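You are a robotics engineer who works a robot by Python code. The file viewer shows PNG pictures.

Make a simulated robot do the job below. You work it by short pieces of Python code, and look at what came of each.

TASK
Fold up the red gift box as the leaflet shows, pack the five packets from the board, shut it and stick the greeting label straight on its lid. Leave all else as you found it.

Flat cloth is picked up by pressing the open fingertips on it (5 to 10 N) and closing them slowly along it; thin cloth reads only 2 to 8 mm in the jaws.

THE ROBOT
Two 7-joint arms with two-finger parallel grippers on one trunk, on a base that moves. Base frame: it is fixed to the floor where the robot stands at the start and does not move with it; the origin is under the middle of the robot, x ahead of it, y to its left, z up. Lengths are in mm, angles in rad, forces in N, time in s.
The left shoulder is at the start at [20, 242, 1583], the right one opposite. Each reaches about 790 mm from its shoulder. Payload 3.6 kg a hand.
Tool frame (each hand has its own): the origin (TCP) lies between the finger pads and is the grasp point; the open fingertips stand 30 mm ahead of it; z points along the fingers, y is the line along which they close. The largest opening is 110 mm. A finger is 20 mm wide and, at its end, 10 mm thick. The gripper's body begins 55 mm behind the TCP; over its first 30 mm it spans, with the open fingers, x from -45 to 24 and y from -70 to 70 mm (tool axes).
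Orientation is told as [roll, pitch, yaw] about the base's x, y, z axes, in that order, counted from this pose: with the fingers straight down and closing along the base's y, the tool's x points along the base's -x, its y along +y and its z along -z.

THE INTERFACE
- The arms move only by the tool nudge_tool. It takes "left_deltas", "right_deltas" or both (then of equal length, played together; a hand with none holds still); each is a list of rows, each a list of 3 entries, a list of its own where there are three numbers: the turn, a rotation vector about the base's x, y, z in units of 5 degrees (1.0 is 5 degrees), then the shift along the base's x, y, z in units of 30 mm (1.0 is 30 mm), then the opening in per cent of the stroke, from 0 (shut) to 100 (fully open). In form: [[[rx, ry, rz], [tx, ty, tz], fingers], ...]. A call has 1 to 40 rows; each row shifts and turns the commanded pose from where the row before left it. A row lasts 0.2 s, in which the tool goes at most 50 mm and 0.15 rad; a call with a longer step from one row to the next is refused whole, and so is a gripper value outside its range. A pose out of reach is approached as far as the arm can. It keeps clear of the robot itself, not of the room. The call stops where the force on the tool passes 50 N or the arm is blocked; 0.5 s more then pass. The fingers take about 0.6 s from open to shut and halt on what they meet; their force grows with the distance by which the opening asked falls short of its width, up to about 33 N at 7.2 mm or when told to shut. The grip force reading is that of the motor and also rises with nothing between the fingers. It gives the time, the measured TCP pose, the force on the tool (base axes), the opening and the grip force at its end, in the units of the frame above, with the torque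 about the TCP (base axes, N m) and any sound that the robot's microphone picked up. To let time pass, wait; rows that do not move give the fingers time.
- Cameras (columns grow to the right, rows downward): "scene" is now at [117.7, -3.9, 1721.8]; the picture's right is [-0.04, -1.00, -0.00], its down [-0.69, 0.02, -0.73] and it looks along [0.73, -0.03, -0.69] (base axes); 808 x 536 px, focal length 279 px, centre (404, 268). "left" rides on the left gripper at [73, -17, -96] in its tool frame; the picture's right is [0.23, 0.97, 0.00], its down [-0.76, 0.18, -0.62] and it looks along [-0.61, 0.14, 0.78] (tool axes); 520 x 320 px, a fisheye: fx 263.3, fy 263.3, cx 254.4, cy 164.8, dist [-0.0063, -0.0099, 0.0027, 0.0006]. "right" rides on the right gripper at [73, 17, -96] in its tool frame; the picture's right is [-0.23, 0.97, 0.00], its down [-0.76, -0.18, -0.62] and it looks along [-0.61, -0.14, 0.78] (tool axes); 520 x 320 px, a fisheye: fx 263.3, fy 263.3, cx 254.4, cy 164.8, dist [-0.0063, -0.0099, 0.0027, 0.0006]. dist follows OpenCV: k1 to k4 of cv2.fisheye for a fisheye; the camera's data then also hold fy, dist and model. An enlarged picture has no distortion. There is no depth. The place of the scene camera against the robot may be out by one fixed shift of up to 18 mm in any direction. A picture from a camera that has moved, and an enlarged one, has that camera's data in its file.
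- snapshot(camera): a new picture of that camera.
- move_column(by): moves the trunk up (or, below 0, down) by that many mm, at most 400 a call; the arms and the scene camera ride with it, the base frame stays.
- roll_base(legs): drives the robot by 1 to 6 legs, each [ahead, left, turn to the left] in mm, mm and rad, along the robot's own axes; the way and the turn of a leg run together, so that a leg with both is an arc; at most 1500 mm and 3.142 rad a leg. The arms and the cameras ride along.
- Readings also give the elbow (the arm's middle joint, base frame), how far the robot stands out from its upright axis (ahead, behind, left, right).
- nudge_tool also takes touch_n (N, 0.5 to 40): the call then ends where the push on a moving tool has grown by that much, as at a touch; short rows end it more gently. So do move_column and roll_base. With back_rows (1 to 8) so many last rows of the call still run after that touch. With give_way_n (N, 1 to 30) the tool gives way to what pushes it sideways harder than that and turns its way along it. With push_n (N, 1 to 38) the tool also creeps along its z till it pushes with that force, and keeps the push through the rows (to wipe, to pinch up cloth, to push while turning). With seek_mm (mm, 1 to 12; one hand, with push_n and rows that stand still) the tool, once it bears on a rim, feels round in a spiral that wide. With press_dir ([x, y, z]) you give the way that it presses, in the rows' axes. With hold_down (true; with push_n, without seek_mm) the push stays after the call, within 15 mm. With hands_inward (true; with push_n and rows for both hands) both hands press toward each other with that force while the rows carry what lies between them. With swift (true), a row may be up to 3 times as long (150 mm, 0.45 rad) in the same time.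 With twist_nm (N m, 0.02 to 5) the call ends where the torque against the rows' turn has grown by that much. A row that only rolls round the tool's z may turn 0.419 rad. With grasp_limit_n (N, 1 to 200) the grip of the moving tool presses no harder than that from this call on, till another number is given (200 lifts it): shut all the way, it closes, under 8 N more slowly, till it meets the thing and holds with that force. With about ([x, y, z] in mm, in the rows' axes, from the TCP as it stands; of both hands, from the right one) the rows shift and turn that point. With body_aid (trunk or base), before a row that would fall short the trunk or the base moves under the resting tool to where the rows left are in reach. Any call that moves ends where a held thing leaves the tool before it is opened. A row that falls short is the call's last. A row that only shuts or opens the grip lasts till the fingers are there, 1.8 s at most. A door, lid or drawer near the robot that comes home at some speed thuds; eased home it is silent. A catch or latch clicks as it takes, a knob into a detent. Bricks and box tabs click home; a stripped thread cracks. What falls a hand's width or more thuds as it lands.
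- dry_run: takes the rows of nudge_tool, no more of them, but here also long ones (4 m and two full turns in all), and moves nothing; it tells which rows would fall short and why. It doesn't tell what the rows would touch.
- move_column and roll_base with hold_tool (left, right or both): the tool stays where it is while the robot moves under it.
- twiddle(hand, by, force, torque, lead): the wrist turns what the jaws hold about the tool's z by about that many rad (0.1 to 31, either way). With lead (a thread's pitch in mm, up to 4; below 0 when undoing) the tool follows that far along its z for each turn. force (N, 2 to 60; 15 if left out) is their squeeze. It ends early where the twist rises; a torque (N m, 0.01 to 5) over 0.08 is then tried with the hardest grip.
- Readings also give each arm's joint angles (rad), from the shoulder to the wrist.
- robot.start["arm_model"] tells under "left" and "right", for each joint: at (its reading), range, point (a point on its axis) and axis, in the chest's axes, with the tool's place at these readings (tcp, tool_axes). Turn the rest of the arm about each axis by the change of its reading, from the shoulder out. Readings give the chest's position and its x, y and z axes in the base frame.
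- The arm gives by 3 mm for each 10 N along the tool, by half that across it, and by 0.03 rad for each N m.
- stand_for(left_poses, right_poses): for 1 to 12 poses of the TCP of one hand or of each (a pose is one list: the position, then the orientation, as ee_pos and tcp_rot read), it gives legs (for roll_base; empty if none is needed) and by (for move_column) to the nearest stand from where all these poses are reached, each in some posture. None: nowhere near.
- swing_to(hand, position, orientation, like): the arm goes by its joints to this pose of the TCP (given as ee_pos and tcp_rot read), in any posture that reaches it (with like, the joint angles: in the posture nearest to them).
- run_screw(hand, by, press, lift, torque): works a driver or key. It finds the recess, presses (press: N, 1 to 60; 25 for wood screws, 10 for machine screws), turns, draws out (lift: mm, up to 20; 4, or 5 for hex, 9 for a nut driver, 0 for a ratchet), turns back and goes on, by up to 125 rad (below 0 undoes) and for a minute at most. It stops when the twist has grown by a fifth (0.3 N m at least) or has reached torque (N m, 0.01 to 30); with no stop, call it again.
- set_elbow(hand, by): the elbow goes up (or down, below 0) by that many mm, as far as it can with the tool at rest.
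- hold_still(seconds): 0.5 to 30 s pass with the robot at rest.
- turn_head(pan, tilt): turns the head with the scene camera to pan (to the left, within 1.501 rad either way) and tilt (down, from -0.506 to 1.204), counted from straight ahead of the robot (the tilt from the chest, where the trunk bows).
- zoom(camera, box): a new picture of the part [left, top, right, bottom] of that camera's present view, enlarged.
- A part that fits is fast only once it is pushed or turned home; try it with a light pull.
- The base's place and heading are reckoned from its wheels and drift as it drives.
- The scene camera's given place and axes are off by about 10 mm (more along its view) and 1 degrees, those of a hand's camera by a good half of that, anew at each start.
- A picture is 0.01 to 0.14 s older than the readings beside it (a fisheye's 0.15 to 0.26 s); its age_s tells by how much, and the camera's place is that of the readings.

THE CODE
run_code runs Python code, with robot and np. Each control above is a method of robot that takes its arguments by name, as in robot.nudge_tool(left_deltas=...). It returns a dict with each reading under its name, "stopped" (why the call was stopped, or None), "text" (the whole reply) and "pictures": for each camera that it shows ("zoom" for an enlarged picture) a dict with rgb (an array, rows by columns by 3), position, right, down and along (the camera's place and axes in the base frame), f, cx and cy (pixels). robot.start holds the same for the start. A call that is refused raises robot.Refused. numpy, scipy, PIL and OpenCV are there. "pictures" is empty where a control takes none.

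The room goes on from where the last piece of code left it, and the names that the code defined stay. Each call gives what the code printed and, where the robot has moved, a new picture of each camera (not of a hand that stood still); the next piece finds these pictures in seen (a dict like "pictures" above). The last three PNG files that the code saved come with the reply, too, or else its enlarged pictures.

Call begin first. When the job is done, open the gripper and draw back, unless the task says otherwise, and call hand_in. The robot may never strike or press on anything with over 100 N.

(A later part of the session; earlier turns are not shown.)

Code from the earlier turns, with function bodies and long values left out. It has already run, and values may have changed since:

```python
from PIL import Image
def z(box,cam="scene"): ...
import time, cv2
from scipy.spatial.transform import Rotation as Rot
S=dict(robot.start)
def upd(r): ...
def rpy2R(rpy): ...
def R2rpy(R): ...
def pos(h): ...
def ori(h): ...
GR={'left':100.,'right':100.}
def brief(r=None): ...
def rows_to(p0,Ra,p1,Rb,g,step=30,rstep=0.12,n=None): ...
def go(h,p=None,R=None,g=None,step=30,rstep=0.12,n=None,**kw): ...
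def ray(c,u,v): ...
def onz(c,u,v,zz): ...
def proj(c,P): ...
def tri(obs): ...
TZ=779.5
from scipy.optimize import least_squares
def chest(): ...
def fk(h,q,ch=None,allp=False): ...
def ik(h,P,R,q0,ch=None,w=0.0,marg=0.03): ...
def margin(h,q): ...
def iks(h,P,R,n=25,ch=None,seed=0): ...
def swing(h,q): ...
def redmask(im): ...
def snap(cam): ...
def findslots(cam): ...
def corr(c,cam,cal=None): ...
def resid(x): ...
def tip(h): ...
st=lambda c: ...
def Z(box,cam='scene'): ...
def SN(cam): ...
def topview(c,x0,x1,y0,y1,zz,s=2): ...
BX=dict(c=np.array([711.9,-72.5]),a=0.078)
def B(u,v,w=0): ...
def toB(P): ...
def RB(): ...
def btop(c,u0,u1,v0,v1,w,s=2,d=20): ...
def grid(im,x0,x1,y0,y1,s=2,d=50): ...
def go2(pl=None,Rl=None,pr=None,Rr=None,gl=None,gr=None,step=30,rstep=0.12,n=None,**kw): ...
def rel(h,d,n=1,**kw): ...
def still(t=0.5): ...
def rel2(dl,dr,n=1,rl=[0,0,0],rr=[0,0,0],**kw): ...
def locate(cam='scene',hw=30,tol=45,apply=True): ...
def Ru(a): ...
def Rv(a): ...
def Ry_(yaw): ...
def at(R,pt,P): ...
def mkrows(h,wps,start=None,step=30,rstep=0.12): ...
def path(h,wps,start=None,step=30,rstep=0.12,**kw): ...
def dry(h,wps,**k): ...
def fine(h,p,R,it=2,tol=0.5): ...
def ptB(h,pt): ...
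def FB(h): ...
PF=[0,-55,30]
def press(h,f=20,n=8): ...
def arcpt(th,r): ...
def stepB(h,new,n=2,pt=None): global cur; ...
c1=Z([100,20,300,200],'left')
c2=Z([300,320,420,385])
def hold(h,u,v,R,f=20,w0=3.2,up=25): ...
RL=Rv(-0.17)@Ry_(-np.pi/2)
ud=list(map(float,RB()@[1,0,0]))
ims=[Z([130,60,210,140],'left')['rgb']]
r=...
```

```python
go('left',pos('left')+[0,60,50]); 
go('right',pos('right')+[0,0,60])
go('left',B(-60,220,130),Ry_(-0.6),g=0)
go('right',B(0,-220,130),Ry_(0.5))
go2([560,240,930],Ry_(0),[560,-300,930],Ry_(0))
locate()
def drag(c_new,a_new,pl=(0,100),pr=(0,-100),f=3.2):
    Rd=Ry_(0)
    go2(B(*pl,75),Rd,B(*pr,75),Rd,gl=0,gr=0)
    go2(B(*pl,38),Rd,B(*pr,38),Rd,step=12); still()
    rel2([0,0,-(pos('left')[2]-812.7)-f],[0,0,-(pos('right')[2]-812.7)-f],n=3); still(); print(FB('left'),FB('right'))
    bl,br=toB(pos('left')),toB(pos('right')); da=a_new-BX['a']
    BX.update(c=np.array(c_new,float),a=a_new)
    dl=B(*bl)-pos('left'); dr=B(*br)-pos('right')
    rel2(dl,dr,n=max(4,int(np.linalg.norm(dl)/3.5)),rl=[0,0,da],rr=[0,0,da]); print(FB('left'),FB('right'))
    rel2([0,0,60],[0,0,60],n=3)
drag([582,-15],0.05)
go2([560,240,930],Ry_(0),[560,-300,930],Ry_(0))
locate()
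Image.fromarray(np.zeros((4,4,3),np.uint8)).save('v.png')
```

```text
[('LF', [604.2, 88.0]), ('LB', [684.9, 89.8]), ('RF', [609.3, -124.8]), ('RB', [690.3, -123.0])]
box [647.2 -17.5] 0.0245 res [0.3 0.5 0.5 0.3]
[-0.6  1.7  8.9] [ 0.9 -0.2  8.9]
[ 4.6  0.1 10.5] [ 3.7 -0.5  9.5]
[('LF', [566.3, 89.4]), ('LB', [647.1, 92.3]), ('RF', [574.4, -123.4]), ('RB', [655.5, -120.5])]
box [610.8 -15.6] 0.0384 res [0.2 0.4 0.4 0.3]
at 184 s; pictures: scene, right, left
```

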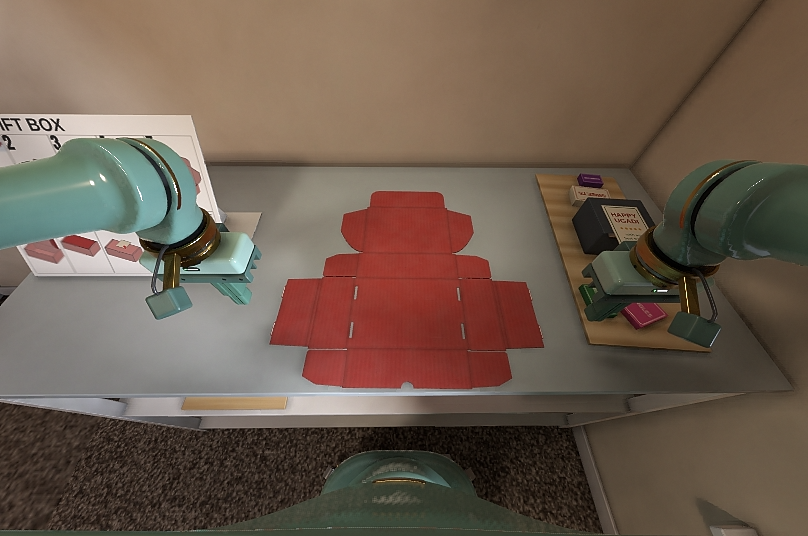

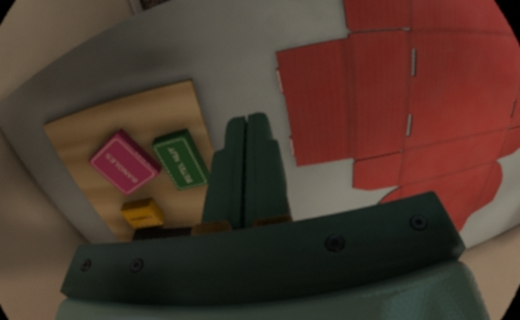

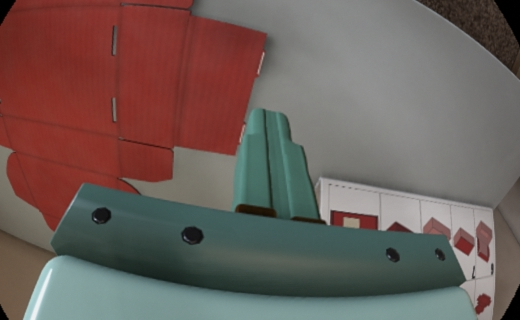

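```python
Rd=Ry_(0)
go2(B(92,222,90),Rd,B(92,-222,90),Rd,gl=15,gr=15)
go2(B(92,222,36),Rd,B(92,-222,36),Rd,step=15,gl=0,gr=0); still()
for h in('left','right'):
    rel(h,[0,0,-10],6,touch_n=3); print(ptB(h,[0,0,30]))
rel2([0,0,0.7],[0,0,0.7])
BX.update(c=np.array([578.,-15.]),a=0.05)
pl,pr=B(81,222,0),B(81,-222,0)
dl=pl-pos('left'); dr=pr-pos('right'); dl[2]=0; dr[2]=0
rel2(dl,dr,n=12); print(FB('left'),FB('right'))
rel2([8,0,3],[8,0,3]); rel2([0,0,70],[0,0,70],n=3)
go2([560,240,930],Ry_(0),[560,-300,930],Ry_(0))
locate()
Image.fromarray(Z([280,340,540,420])['rgb']).save('v.png')
```

```text
STOP stopped in row 6 (left hand): the force on the tool changed by as much as was asked; the c
[ 92.7 221.7   2.4]
STOP stopped in row 6 (right hand): the force on the tool changed by as much as was asked; the 
[ 9.210e+01 -2.227e+02  2.000e-01]
[ 0.2 -0.4  0.3] [0.5 0.5 0.4]
[('LF', [532.9, 88.3]), ('LB', [613.5, 91.7]), ('RF', [542.2, -124.3]), ('RB', [623.1, -120.8])]
box [577.9 -16.3] 0.0444 res [0.3 0.5 0.5 0.4]
at 197 s; pictures: scene, v.png
```

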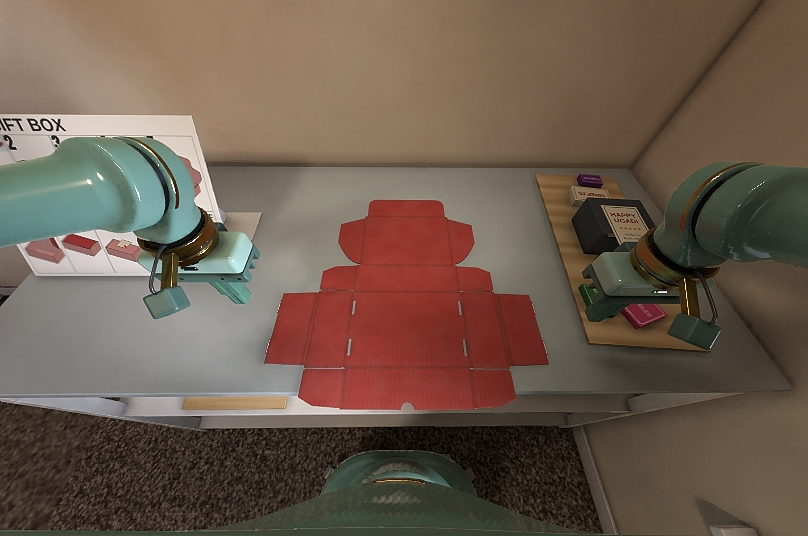

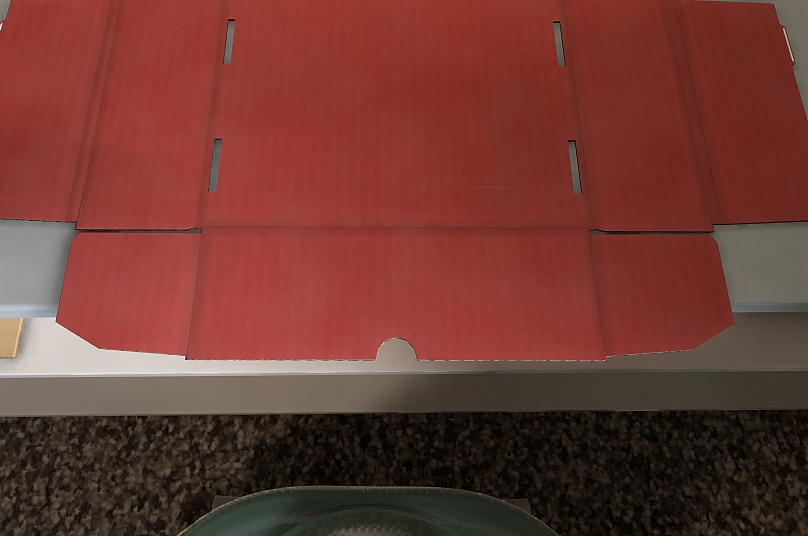

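```python
r=upd(robot.roll_base(legs=[[-60,0,0]])); print(r['robot x, y, heading'])
still(); locate()
RL=Rv(-0.45)@Ry_(-np.pi/2); PC=[0,-55,18]
def fw(th,r=68.5,v=75): return B(-76-r*np.cos(th),v,1+r*np.sin(th))
wps=[(at(RL,PC,B(-160,75,70)),RL),(at(RL,PC,B(-160,75,0)),RL)]+[(at(RL,PC,fw(np.radians(t))),RL) for t in(0,30,60,90)]
dry('left',wps)
for w in wps[1:3]:
    q,ep,er=ik('left',w[0],w[1],np.array(S['left_joint angles']),w=0.01); print(q.round(2),ep,np.round(fk('left',q,allp=True)[2][3:]).tolist())
Image.fromarray(np.zeros((4,4,3),np.uint8)).save('v.png')
```

```text
[130.8, -24.5, 0.04]
[('LF', [531.9, 88.4]), ('LB', [612.6, 91.9]), ('RF', [541.6, -124.5]), ('RB', [622.5, -121.0])]
box [577.2 -16.3] 0.0455 res [0.2 0.4 0.4 0.2]
every row is in reach
[ 1.29  0.38 -1.93  2.27  1.2  -2.05  1.13] 0.005147841104872192 [[462.0, 321.0, 1037.0], [448.0, 229.0, 1010.0], [373.0, 50.0, 991.0], [397.0, 51.0, 941.0]]
[ 1.3   0.39 -1.91  2.24  1.19 -2.    1.07] 0.005396101996967773 [[463.0, 325.0, 1042.0], [455.0, 233.0, 1015.0], [388.0, 50.0, 992.0], [412.0, 51.0, 942.0]]
at 198 s; pictures: scene, right, left
```

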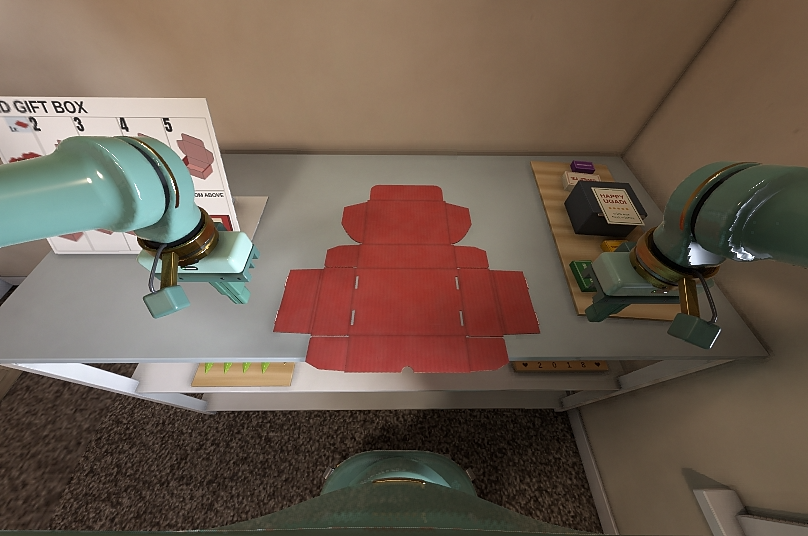

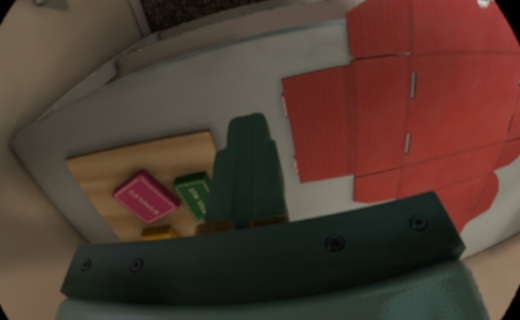

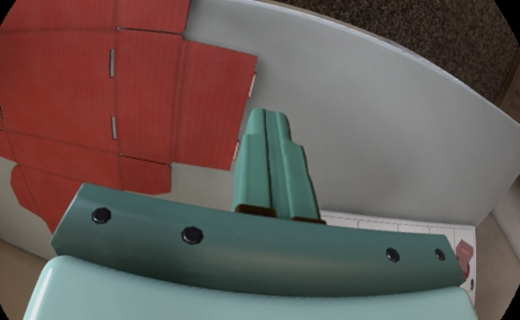

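```python
go('right',B(-10,-110,110),Ry_(0))
hold('right',-12,-92,Ry_(0),f=18)
go('left',at(RL,PC,B(-160,110,90)),RL,g=100)
path('left',[(at(RL,PC,B(-160,75,60)),RL),(at(RL,PC,B(-160,75,-1)),RL)],step=15)
go('left',at(RL,PC,B(-147,75,-1)),RL,step=5); still(); print(ptB('left',PC),FB('left'))
prev=(at(RL,PC,B(-147,75,-1)),RL)
for t in(0,5,10,16,24,32):
    w=(at(RL,PC,fw(np.radians(t),67)),RL); path('left',[w],start=prev,step=4); prev=w; still()
    print(t,ptB('left',PC),FB('left'),FB('right'))
```

```text
STOP stopped in row 5 (right hand): the force on the tool changed by as much as was asked; the 
press [-1.2 -3.1 18.3] None
hold [-11.  -90.8   3.1] [-1.2 -3.1 18.3]
[-146.    76.1   -1. ] [ 1.1 -0.4 -0.6]
0 [-143.1   74.7    0.8] [-2.9  1.1 -0.7] [ 1.  -3.  17.5]
5 [-143.6   76.4    5.4] [-2.2  0.8 -1.6] [-0.4 -2.5 17.7]
10 [-142.7   76.2   12.3] [-3.1  0.3 -1.3] [ 0.6 -1.5 16.7]
16 [-141.1   77.2   17.7] [-3.7  1.7 -2.8] [ 0.5 -1.7 17. ]
24 [-138.1   75.5   26.5] [-3.9  2.5 -1.6] [ 1.  -1.2 17.6]
32 [-134.8   77.2   35.3] [-4.7  3.5 -2.4] [ 1.9 -1.3 18. ]
at 220 s; pictures: scene, right, left
```

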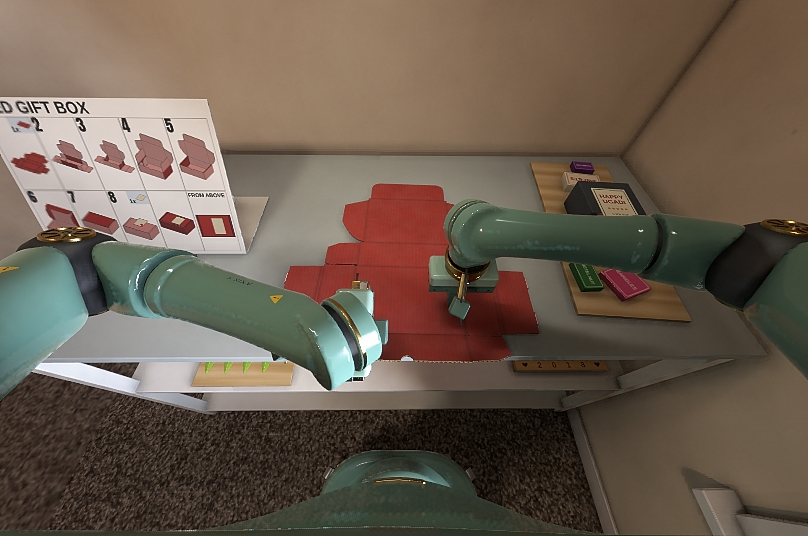

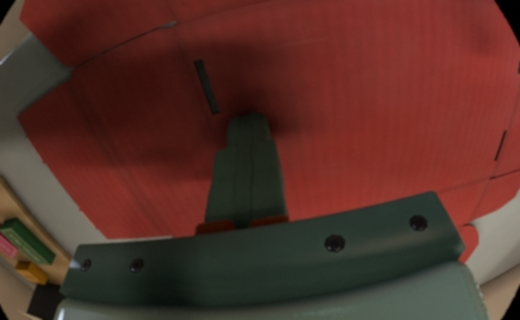

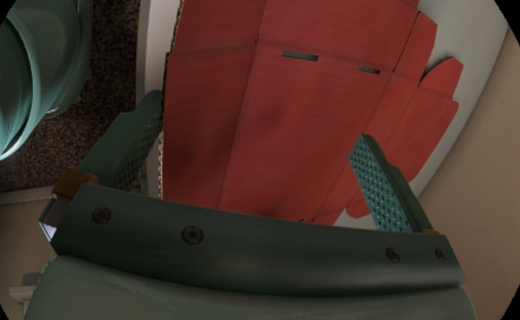

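```python
path('left',[(at(RL,PC,fw(np.radians(15),70)),RL),(at(RL,PC,fw(np.radians(3),80)),RL),(at(RL,PC,B(-170,80,70)),RL)],step=8)
go('left',at(RL,PC,B(-150,230,110)),RL)
rel('right',[0,0,60],3)
go('right',B(-10,-250,130),Ry_(0))
locate()
c=Z([290,300,530,400])
Image.fromarray(c['rgb']).save('v.png')
```

```text
[('LF', [536.7, 90.3]), ('LB', [617.5, 92.2]), ('RF', [542.2, -122.5]), ('RB', [623.3, -120.6])]
box [579.9 -15.1] 0.0262 res [0.2 0.5 0.5 0.3]
at 228 s; pictures: scene, right, left, v.png
```

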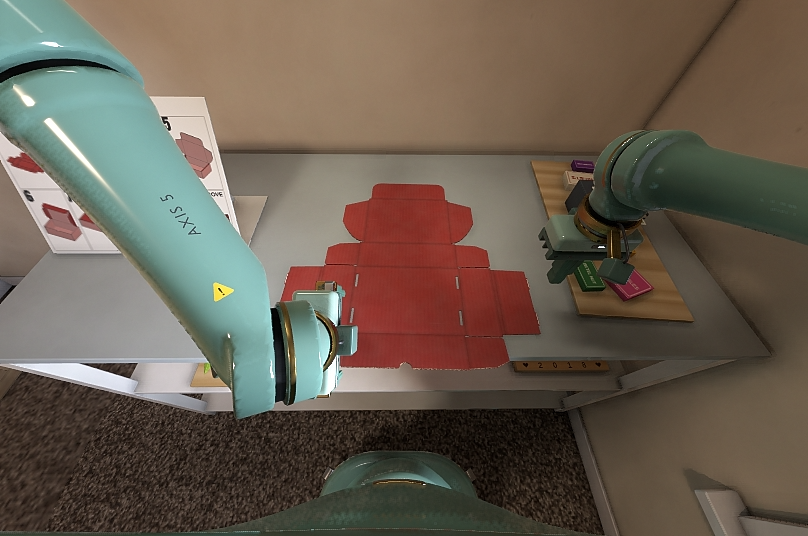

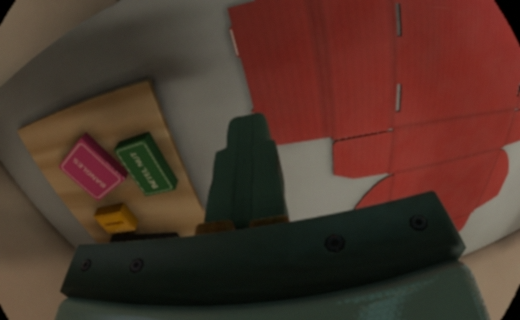

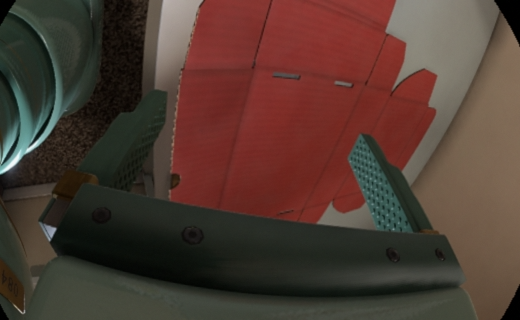

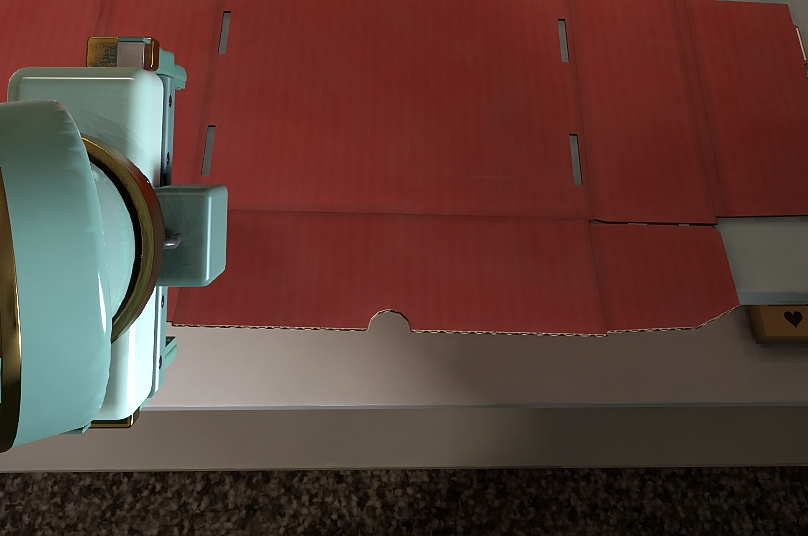

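```python
def mir(P): return [(u,-v) for u,v in P]
PAN={'base':(None,None,[(-76,113.5),(76,113.5),(76,-113.5),(-76,-113.5)]),
 'F':('base',((-76,0),(0,1)),[(-76,110),(-143.5,110),(-143.5,-110),(-76,-110)]),
 'K':('base',((76,0),(0,-1)),[(76,110),(144.5,110),(144.5,-110),(76,-110)]),
 'lid':('K',((146,0),(0,-1)),[(146,102.3),(295,102.3),(295,-102.3),(146,-102.3)]),
 'tuck':('lid',((295,0),(0,-1)),[(295,97),(340,97),(352,92),(357,80),(357,-80),(352,-92),(340,-97),(295,-97)])}
for s_,n in((1,'L'),(-1,'R')):
    f=(lambda P:P) if s_>0 else mir
    PAN['eF'+n]=('F',((0,110*s_),(s_,0)),f([(-79,110),(-79,179),(-82.3,182.4),(-126,182.4),(-138.5,157),(-141,110)]))
    PAN['eK'+n]=('K',((0,110*s_),(s_,0)),f([(80,110),(80,178),(84,181.6),(126.8,181.6),(138.6,156.5),(141.5,110)]))
    PAN['S'+n]=('base',((0,113.5*s_),(s_,0)),f([(-77,113.5),(-77,181.7),(77.5,181.7),(77.5,113.5)]))
    PAN['P'+n]=('S'+n,((0,181.7*s_),(s_,0)),f([(-73,181.7),(-73,187.8),(73.5,187.8),(73.5,181.7)]))
    PAN['I'+n]=('P'+n,((0,187.8*s_),(s_,0)),f([(-73,187.8),(-70.3,253.3),(-54,253.3),(-52,257),(-27,257),(-26,253.3),(26,253.3),(27,257),(53,257),(54,253.3),(71,253.3),(73.5,187.8)]))
    PAN['D'+n]=('lid',((0,102.3*s_),(s_,0)),f([(148,102.3),(152,116),(164,132),(185,148),(209,160.2),(267.4,160.2),(288,102.3)]))
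ANG={k:0. for k in PAN if k!='base'}
HW=1.6
def Tpan(n,A=None):
    A=ANG if A is None else A
    if n=='base': return np.eye(3),np.zeros(3)
    par,(p,ax),_=PAN[n]; R,t=Tpan(par,A); p=np.array([*p,HW]); Ri=Rot.from_rotvec(np.array([*ax,0.])*np.radians(A[n])).as_matrix()
    return R@Ri,R@(p-Ri@p)+t
def PB(n,u,v,w=3.2,A=None):
    R,t=Tpan(n,A); return R@np.array([u,v,w],float)+t
def PW(n,u,v,w=3.2,A=None): return B(*PB(n,u,v,w,A))
def overlay(c,only=None,A=None,gain=1.25,w=3.2):
    im=np.clip(c['rgb']*gain,0,255).astype(np.uint8).copy()
    for n in (only or PAN):
        pts=[PW(n,u,v,w,A) for u,v in PAN[n][2]]
        for a,b in zip(pts,pts[1:]+pts[:1]):
            L_=max(2,int(np.linalg.norm(b-a)/4))
            for s in np.linspace(0,1,L_):
                Q=a+(b-a)*s
                if (Q-c['position'])@c['along']<15: continue
                p=proj(c,Q)
                if 0<=p[0]<im.shape[1] and 0<=p[1]<im.shape[0]: cv2.circle(im,(int(round(p[0])),int(round(p[1]))),1,(255,255,0),-1)
    return im
def fitang(obs,keys):
    # obs: (cam,panel,(u,v[,w]),(px,py))
    def f(x):
        A=dict(ANG); A.update(zip(keys,x)); res=[]
        for c,n,q,p in obs:
            o,d=ray(c,*p); res+=list(np.cross(PW(n,*q,A=A)-o,d))
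        return res
    s=least_squares(f,[ANG[k] for k in keys]); ANG.update(zip(keys,s.x)); print(dict(zip(keys,s.x.round(1))),np.linalg.norm(np.reshape(s.fun,(-1,3)),axis=1).round(1))
def show(*ims,name='v.png'):
    H=max(i.shape[0] for i in ims)
    Image.fromarray(np.hstack([np.pad(i,((0,H-i.shape[0]),(0,0),(0,0))) for i in ims])).save(name)
def nopic(): show(np.zeros((4,4,3),np.uint8))
fitang([(c,'F',(-143.5,-110),(606,333)),(c,'F',(-143.5,11),(368,328))],['F'])
show(overlay(c))
print(S['left_joint angles'],S['left_elbow'],S['right_joint angles'])
```

```text
{'F': np.float64(11.2)} [0.6 0.2]
[2.145, 0.099, -2.372, 2.517, 1.25, -1.379, 1.414] [490.0, 244.6, 1274.5] [1.511, 1.012, -1.536, 2.035, 1.958, -1.796, 1.585]
at 228 s; pictures: v.png
```

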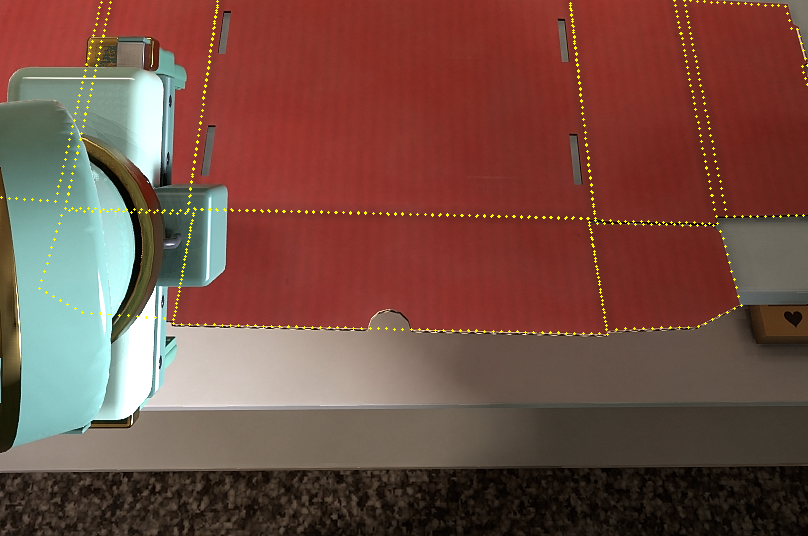

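```python
def hold2(h,u,v,R,f=25,g=100,w0=3.2,up=40,pt=None):
    # lowest tip corner rests on the card
    if pt is None: pt=[10*np.sign(-R[2,0]) if abs(R[2,0])>0.02 else 0,0,30]
    go(h,at(R,pt,B(u,v,w0+up)),R,g=g)
    go(h,at(R,pt,B(u,v,w0+5)),R,step=10)
    rel(h,[0,0,-12],6,touch_n=4)
    r=upd(robot.nudge_tool(**{h+'_deltas':[[[0,0,0],[0,0,0],float(GR[h])]]*8},push_n=f,hold_down=True,press_dir=[0,0,-1]))
    print('hold',ptB(h,pt),FB(h),np.round(S[h+'_moment'],2),r['stopped'])
go('left',B(-60,230,130),Ry_(-np.pi/2))
RR=Rv(0.28)@Ry_(np.pi)
go('right',B(30,-130,130),Ry_(np.pi/2),g=100)
dry('right',[(B(50,0,110),Ry_(np.pi*0.99)),(at(RR,[0,0,30],B(30,0,3)),RR)])
print(S['left_joint angles'],S['right_joint angles'])
```

```text
every row is in reach
[2.04, 0.866, -2.21, 2.201, 1.874, -1.326, 0.079] [1.424, 0.602, -1.412, 1.789, 1.972, -1.967, 0.241]
at 233 s; pictures: scene, right, left
```

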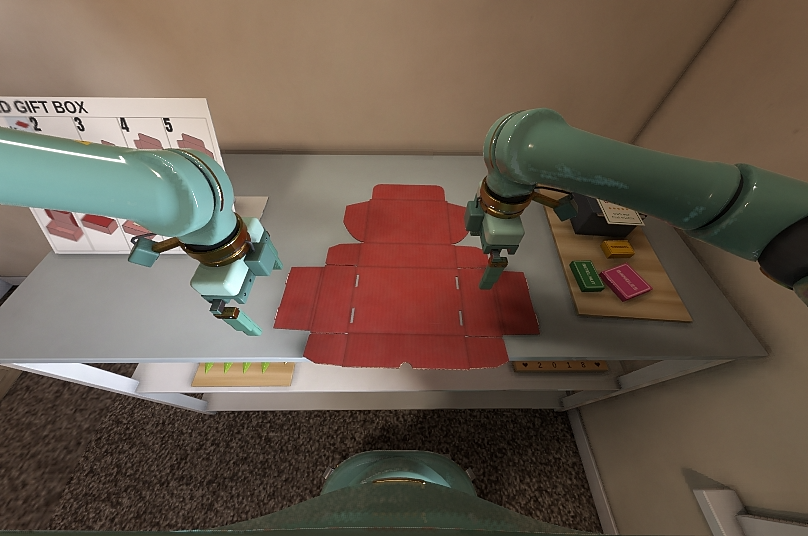

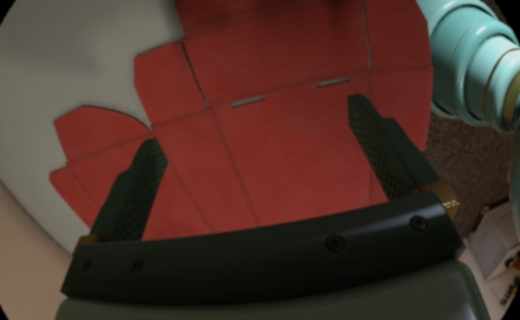

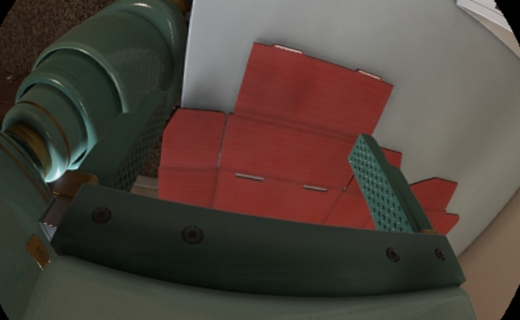

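```python
from scipy.spatial import cKDTree
from matplotlib.path import Path as MPath
```

```text
Traceback (most recent call last):
  File "code46", line 3, in <module>
    from matplotlib.path import Path as MPath
ModuleNotFoundError: No module named 'matplotlib'
at 233 s; pictures: none, as the robot has not moved
```

```python
from scipy.spatial import cKDTree
def boxpts(x0,x1,y0,y1,z0,z1,d=5):
    ax=[np.linspace(a,b,max(2,int(abs(b-a)/d)+1)) for a,b in((x0,x1),(y0,y1),(z0,z1))]
    G=np.stack(np.meshgrid(*ax,indexing='ij'),-1); m=np.zeros(G.shape[:3],bool); m[[0,-1]]=1; m[:,[0,-1]]=1; m[:,:,[0,-1]]=1
    return G[m]
def sph(c,r,n=400):
    i=np.arange(n)+.5; ph=np.arccos(1-2*i/n); th=np.pi*(1+5**.5)*i
    return np.array(c)+r*np.c_[np.cos(th)*np.sin(ph),np.sin(th)*np.sin(ph),np.cos(ph)]
def handpts(h,g):
    o=g*0.55; sg=-1 if h=='left' else 1; P={}
    P['f+']=np.vstack([boxpts(-10,10,o,o+10,10,30,3),boxpts(-10,10,o,o+16,-55,10,3)]); P['f-']=P['f+']*[1,-1,1]
    P['body']=np.vstack([boxpts(-45,24,-70,70,-85,-55),boxpts(-45,26,-65,65,-125,-85,7)])
    P['cam']=np.vstack([boxpts(60,102,sg*17-22,sg*17+22,-128,-84,7),boxpts(24,75,sg*12-10,sg*12+10,-135,-115,7)])
    P['wrist']=np.vstack([sph([0,0,-150],45),sph([0,0,-190],60)])
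    return P
def handW(h,p,R,g): return {k:v@R.T+p for k,v in handpts(h,g).items()}
_PP={}
def panpts(n):
    if n not in _PP:
        poly=np.array(PAN[n][2],np.float32); lo,hi=poly.min(0),poly.max(0)
        G=[(u,v) for u in np.arange(lo[0],hi[0],3) for v in np.arange(lo[1],hi[1],3) if cv2.pointPolygonTest(poly,(float(u),float(v)),False)>=0]
        for a,b in zip(poly,np.roll(poly,1,0)): G+=[tuple(a+(b-a)*s) for s in np.linspace(0,1,int(np.linalg.norm(b-a)/2)+2)]
        _PP[n]=np.c_[np.array(G),np.full(len(G),1.6)]
    return _PP[n]
def panW(n,A=None):
    R,t=Tpan(n,A); return (panpts(n)@R.T+t)@RB().T+B(0,0,0)
def clear(h,p,R,g,A=None,other=None,thr=15):
    H=handW(h,np.array(p,float),R,g); out=[]
    T={n:cKDTree(panW(n,A)) for n in PAN}
    if other is not None:
        oh='right' if h=='left' else 'left'
        T['OTHER']=cKDTree(np.vstack(list(handW(oh,*other).values())))
    for k,v in H.items():
        for n,t in T.items():
            lim=60 if n=='OTHER' else thr+1.6
            d=t.query(v,distance_upper_bound=lim)[0].min()
            if d<lim: out.append(f'{k}/{n}:{d-(0 if n=="OTHER" else 1.6):.0f}')
        if v[:,2].min()-TZ<thr: out.append(f'{k}/table:{v[:,2].min()-TZ:.0f}')
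    return ' '.join(out)
def now(h): return (pos(h),ori(h),GR[h])
def A_(**k): A=dict(ANG); A.update(k); return A
RL=Rv(-0.45)@Ry_(-np.pi/2); V0=26
def fwp(t):
    th=np.radians(t); g=float(np.interp(t,[11,50,115],[45,25,25]))
    if t<=62: return (at(RL,[0,-g*.55,18],B(-76-67*np.cos(th),V0,1+67*np.sin(th))),RL,g)
    return (at(RL,[0,-g*.55,30],B(-76-55*np.cos(th)-1.6*np.sin(th),V0,1.6+55*np.sin(th)-1.6*np.cos(th))),RL,g)
oth=(at(RR,[0,0,30],B(30,0,6)),RR,100)
for t in(11,30,60,66,90,115):
    w=fwp(t); print(t,toB(w[0]).round(),clear('left',*w,A=A_(F=t),other=oth))
```

```text
11 [-127.   26.   41.] f-/F:-1 f-/table:-1
30 [-124.   26.   59.] f-/F:-1
60 [-105.   26.   81.] f-/F:-1
66 [-101.   26.   84.] f-/F:0
90 [-78.  26.  90.] f+/OTHER:58 f-/F:0
115 [-55.  26.  85.] f+/OTHER:36 f-/F:0 body/OTHER:43
at 233 s; pictures: none, as the robot has not moved
```

```python
go('right',B(50,-40,110),Ry_(np.pi*0.99))
hold2('right',30,0,RR,f=24)
w=fwp(11)
go('left',w[0]+RB()@[-10,120,70],RL,g=45)
path('left',[(w[0]+RB()@[-16,0,45],RL),(w[0]+RB()@[-14,0,0],RL)],step=15); still()
print(ptB('left',[0,-45*.55,18]),FB('left'),FB('right'))
prev=now('left')
for ts in([11,20,30],[40,50,62],[66,78,90]):
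    ws=[fwp(t) for t in ts]; r=path('left',ws,start=prev,step=4); prev=ws[-1]; still()
    print(ts[-1],toB(pos('left')).round(1),FB('left'),FB('right'))
    if r['stopped']: break
```

```text
STOP stopped in row 5 (right hand): the force on the tool changed by as much as was asked; the 
hold [30.2 -0.3  3.4] [-2.7 -4.7 24.2] [-0.16  0.09 -0.04] None
[-149.6   69.8   69.1] [-0.5 -0.6 -1.3] [-2.7 -4.  23.4]
30 [-128.8   41.    58.7] [ 0.9  0.5 -0.1] [-3.  -3.2 23.5]
62 [-108.    41.2   81.5] [ 0.4 -0.3  0.6] [-1.2 -4.8 26.2]
90 [-83.7  40.8  90.7] [0.7 0.1 0.1] [-0.6 -1.5 22.7]
at 255 s; pictures: scene, right, left
```

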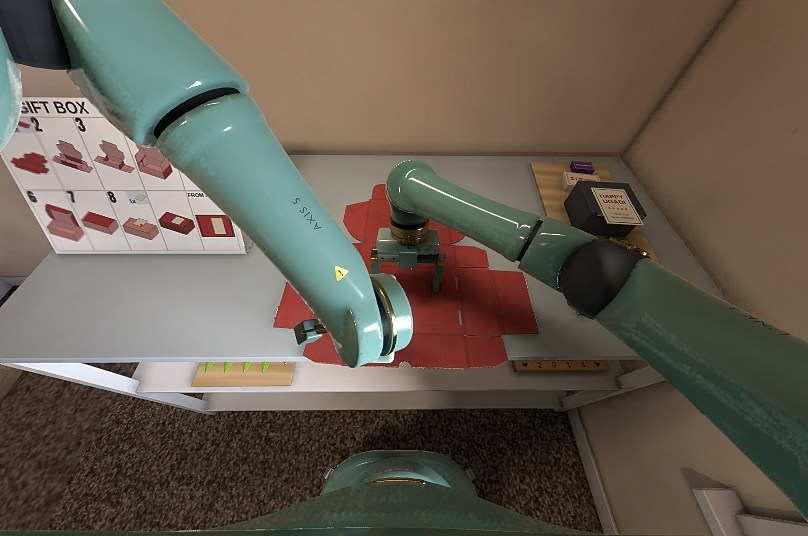

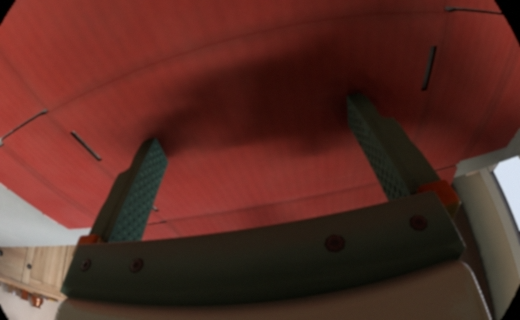

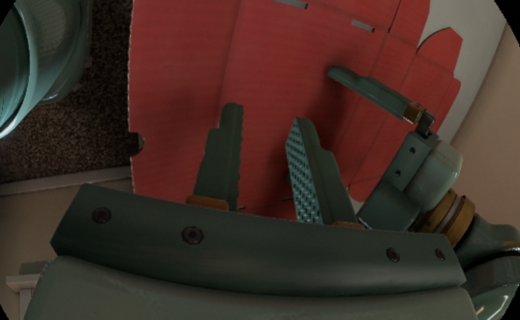

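```python
print(S['left_joint angles'],S['left_elbow'],S['right_joint angles'],S['right_elbow'])
class Short(Exception): pass
def notes(r):
    for l in r['text'].split('\n'):
        if not any(l.startswith(k) for k in('clock','left_','right_','trunk travel','robot x','stands out','chest','head pan','left joints','right joints','stops so far','stopped in')): print('   >>',l[:300])
def path(h,wps,start=None,step=30,rstep=0.12,tol=8,**kw):
    rows=mkrows(h,wps,start,step,rstep); GR[h]=rows[-1][2]
    for i in range(0,len(rows),40):
        r=upd(robot.nudge_tool(**{h+'_deltas':rows[i:i+40]},**kw)); notes(r)
        if r['stopped']:
            print('STOP',r['stopped'][:200])
            if 'as much as was asked' in r['stopped']: return r
            raise Short(r['stopped'])
    e=np.linalg.norm(pos(h)-wps[-1][0]); er=Rot.from_matrix(ori(h)@wps[-1][1].T).magnitude()
    if e>tol or er>0.06: raise Short(f'{h} off by {e:.1f} mm {er:.3f} rad, q={S[h+"_joint angles"]}')
    return r
def go(h,p=None,R=None,g=None,**kw):
    return path(h,[(pos(h) if p is None else np.array(p,float),ori(h) if R is None else R,GR[h] if g is None else g)],**kw)
go('left',pos('left')+RB()@[0,40,0])
r=upd(robot.set_elbow(hand='left',by=-150)); notes(r); print(S['left_joint angles'],S['left_elbow'],FB('right'))
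w=fwp(11)
dry('left',[(w[0]+RB()@[-16,0,45],RL),(w[0]+RB()@[-14,0,0],RL)]+[fwp(t) for t in(11,40,62,90,115)])
```

```text
[2.084, -0.073, -2.358, 2.203, 1.299, -1.197, 1.23] [493.8, 191.4, 1262.3] [1.18, 0.066, -1.257, 1.119, 1.916, -2.103, -1.419] [488.7, -241.8, 1020.3]
[1.506, 0.428, -1.888, 2.295, 1.351, -1.906, 1.0] [478.6, 337.1, 1100.5] [-0.6 -0.9 22.5]
left hand would fall short: row 1, 2, 3 (row 1: the arm would meet the robot's body; short by 34.0 mm and 0.0 rad; another posture of the arm reaches the last pose; with body_aid the robot looks for a place from which the rows are in reach)
at 258 s; pictures: scene, left
```

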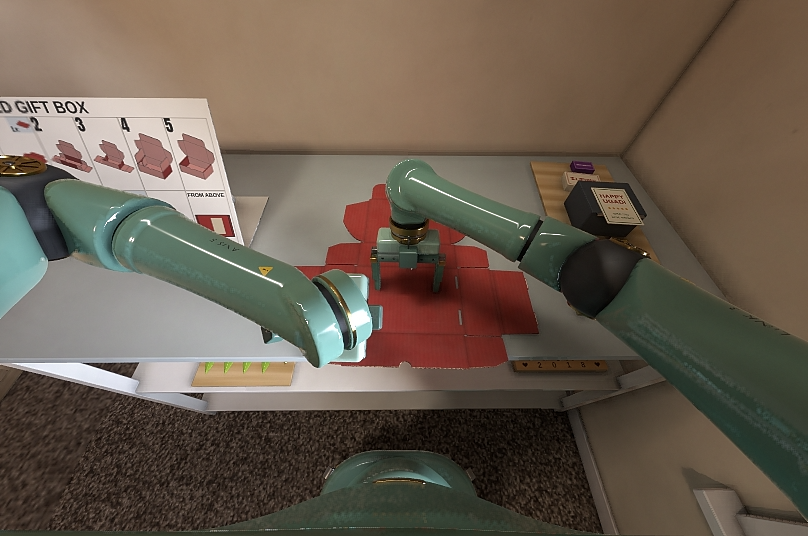

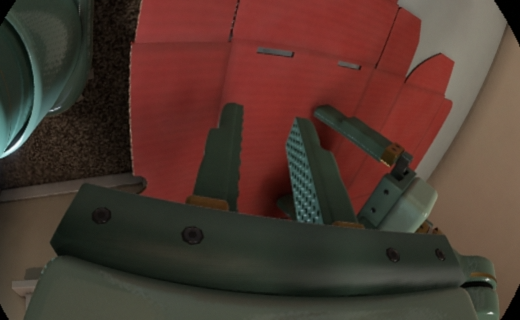

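```python
RL=Rv(-0.22)@Ry_(-np.pi/2); V0=40
def fwp(t):
    th=np.radians(t); g=float(np.interp(t,[11,30,60,115],[70,55,28,25]))
    if t<=76: return (at(RL,[0,-g*.55,19],B(-76-66.5*np.cos(th)-1.6*np.sin(th),V0,1+66.5*np.sin(th)-1.6*np.cos(th))),RL,g)
    return (at(RL,[0,-g*.55,30],B(-76-55*np.cos(th)-1.6*np.sin(th),V0,1.6+55*np.sin(th)-1.6*np.cos(th))),RL,g)
for t in(11,30,60,76,80,90,115):
    w=fwp(t); print(t,toB(w[0]).round(),clear('left',*w,A=A_(F=t),other=now('right')))
w=fwp(11)
dry('left',[(w[0]+RB()@[-12,0,45],RL),(w[0]+RB()@[-10,0,0],RL)]+[fwp(t) for t in(11,40,62,90,115)])
```

```text
11 [-108.   40.   39.] f+/base:15 f-/F:-1 f-/table:-1 body/OTHER:53
30 [-109.   40.   58.] f-/F:-1 body/OTHER:59
60 [-100.   40.   80.] f-/F:-0 body/OTHER:56
76 [-83.  40.  87.] f+/OTHER:54 f-/F:0 body/OTHER:42
80 [-79.  40.  88.] f+/OTHER:50 f-/F:0 body/OTHER:38
90 [-70.  40.  89.] f+/OTHER:41 f-/F:0 body/OTHER:30
115 [-47.  40.  84.] f+/OTHER:21 f-/F:0 body/OTHER:7
every row is in reach
at 258 s; pictures: scene
```

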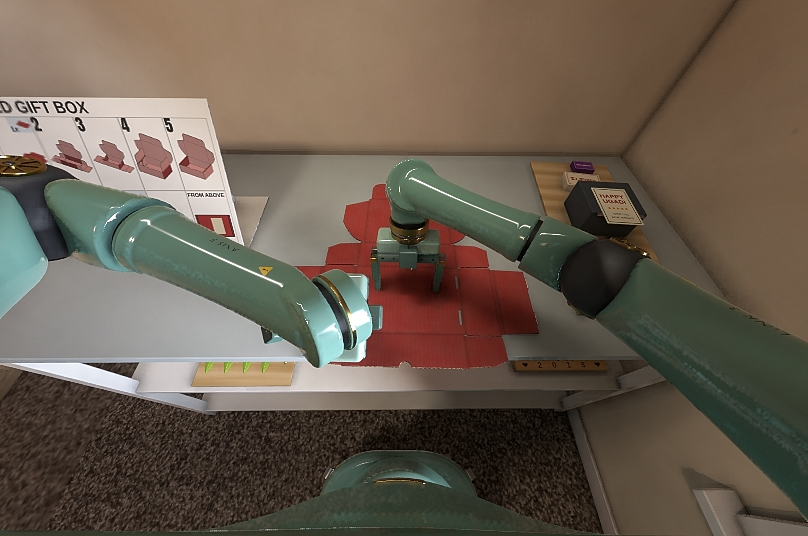

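```python
def fwp(t):
    th=np.radians(t); g=float(np.interp(t,[11,30,60,115],[70,55,28,25])); tl=np.interp(t,[35,70,115],[0.22,0.42,0.55]); R=Rv(-tl)@Ry_(-np.pi/2)
    if t<=90-np.degrees(tl): return (at(R,[0,-g*.55,19],B(-76-66.5*np.cos(th)-1.6*np.sin(th),V0,1+66.5*np.sin(th)-1.6*np.cos(th))),R,g)
    return (at(R,[0,-g*.55,30],B(-76-55*np.cos(th)-1.6*np.sin(th),V0,1.6+55*np.sin(th)-1.6*np.cos(th))),R,g)
for t in(60,70,90,115):
    w=fwp(t); print(t,toB(w[0]).round(),clear('left',*w,A=A_(F=t),other=now('right')))
w=fwp(11)
dry('left',[(w[0]+RB()@[-12,0,45],RL),(w[0]+RB()@[-10,0,0],RL)]+[fwp(t) for t in(11,40,50,62,70,90,115)])
path('left',[(w[0]+RB()@[-12,0,45],RL,70),(w[0]+RB()@[-10,0,0],RL,70)],step=15); still()
print(ptB('left',[0,-70*.55,19]),FB('left'),FB('right'))
prev=now('left')
for ts in([11,20,30],[40,50,60],[70,80,90]):
    ws=[fwp(t) for t in ts]; r=path('left',ws,start=prev,step=4,rstep=0.03); prev=ws[-1]; still()
    print(ts[-1],toB(pos('left')).round(1),FB('left'),FB('right'))
```

```text
60 [-103.   40.   81.] f-/F:0
70 [-95.  40.  86.] f-/F:0
90 [-79.  40.  90.] f+/OTHER:48 f-/F:0
115 [-58.  40.  85.] f+/F:15 f+/OTHER:30 f-/F:0 body/OTHER:46
every row is in reach
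[-152.7   40.    13.4] [-0.2  0.  -0.5] [-0.3 -0.8 22.1]
30 [-110.1   40.6   57.5] [-1.7  0.2 -2.9] [-0.2 -3.  25.7]
60 [-103.    39.8   79.5] [-1.9  0.3 -2.7] [ 1.1 -3.3 24.3]
90 [-81.   39.2  90.1] [-3.5  0.3  0.6] [ 2.4 -2.7 24.3]
at 268 s; pictures: scene, left
```

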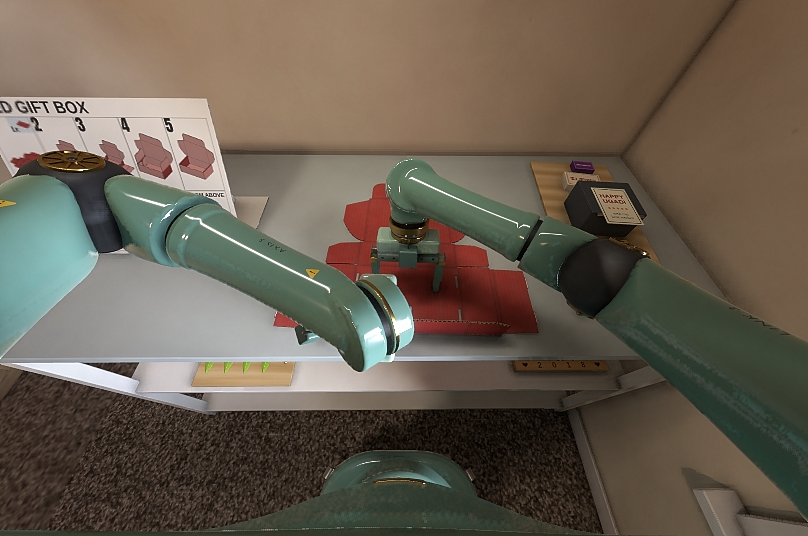

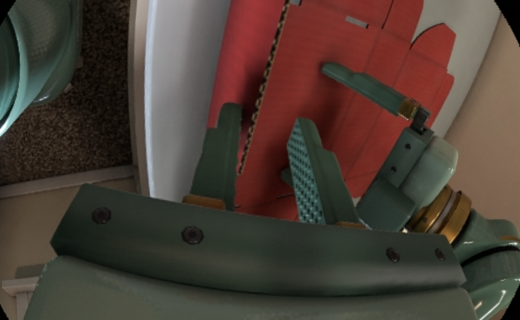

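```python
ws=[fwp(t) for t in(100,110)]; path('left',ws,start=prev,step=4,rstep=0.03); prev=ws[-1]; still(); print(toB(pos('left')).round(1),FB('left'))
c1=Z([410,290,530,370])
ws=[fwp(t) for t in(100,90,80,72)]; path('left',ws,start=prev,step=5,rstep=0.04); prev=ws[-1]; still(); print(toB(pos('left')).round(1),FB('left'))
c2=Z([410,290,530,370])
show(overlay(c1,['base','F','eFR','SR'],A_(F=110)),overlay(c2,['base','F','eFR','SR'],A_(F=88)))
```

```text
[-62.9  40.8  87.2] [-2.4 -0.8  2. ]
[-94.   39.7  87.3] [-0.5  0.5  0.1]
at 273 s; pictures: scene, left, v.png
```

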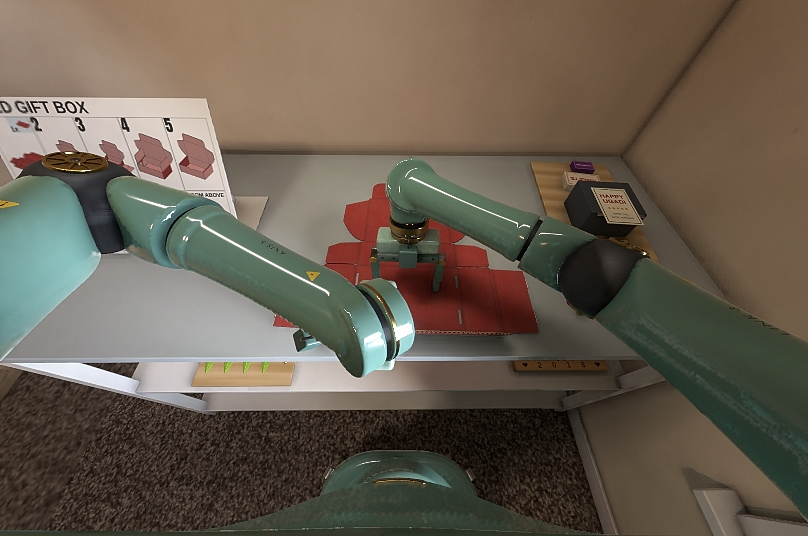

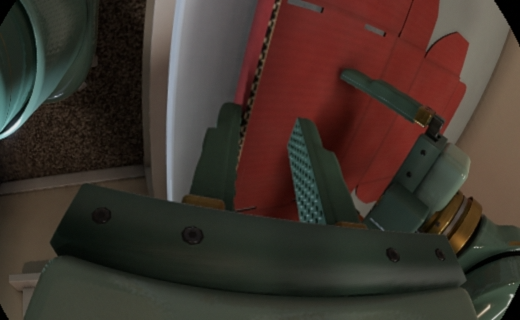

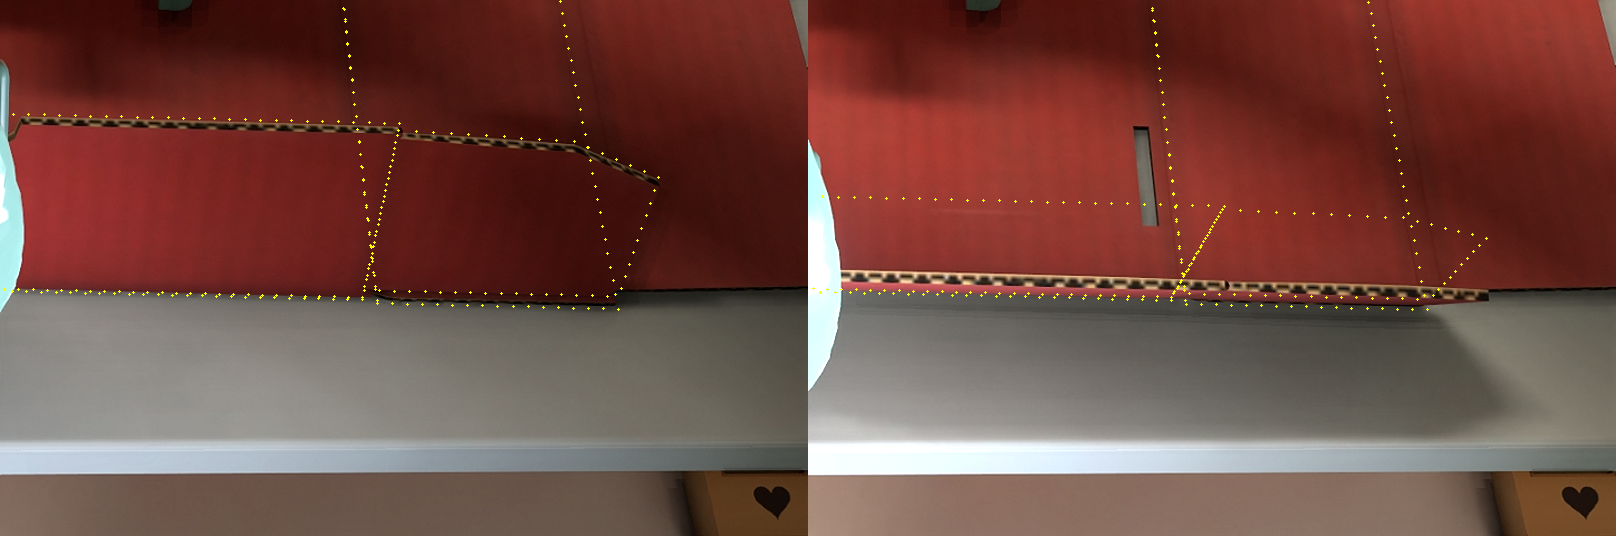

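```python
ws=[fwp(t) for t in(62,52,42)]; path('left',ws,start=prev,step=5,rstep=0.04); prev=ws[-1]; still(1); print(toB(pos('left')).round(1),FB('left'))
c1=Z([410,290,530,370]); still(10); c2=Z([410,290,530,370])
show(overlay(c1,['base','F','eFR','SR'],A_(F=68)),overlay(c2,['base','F','eFR','SR'],A_(F=68)))
```

```text
[-108.2   40.3   69. ] [ 0.1 -0.1  0.4]
at 285 s; pictures: scene, left, v.png
```

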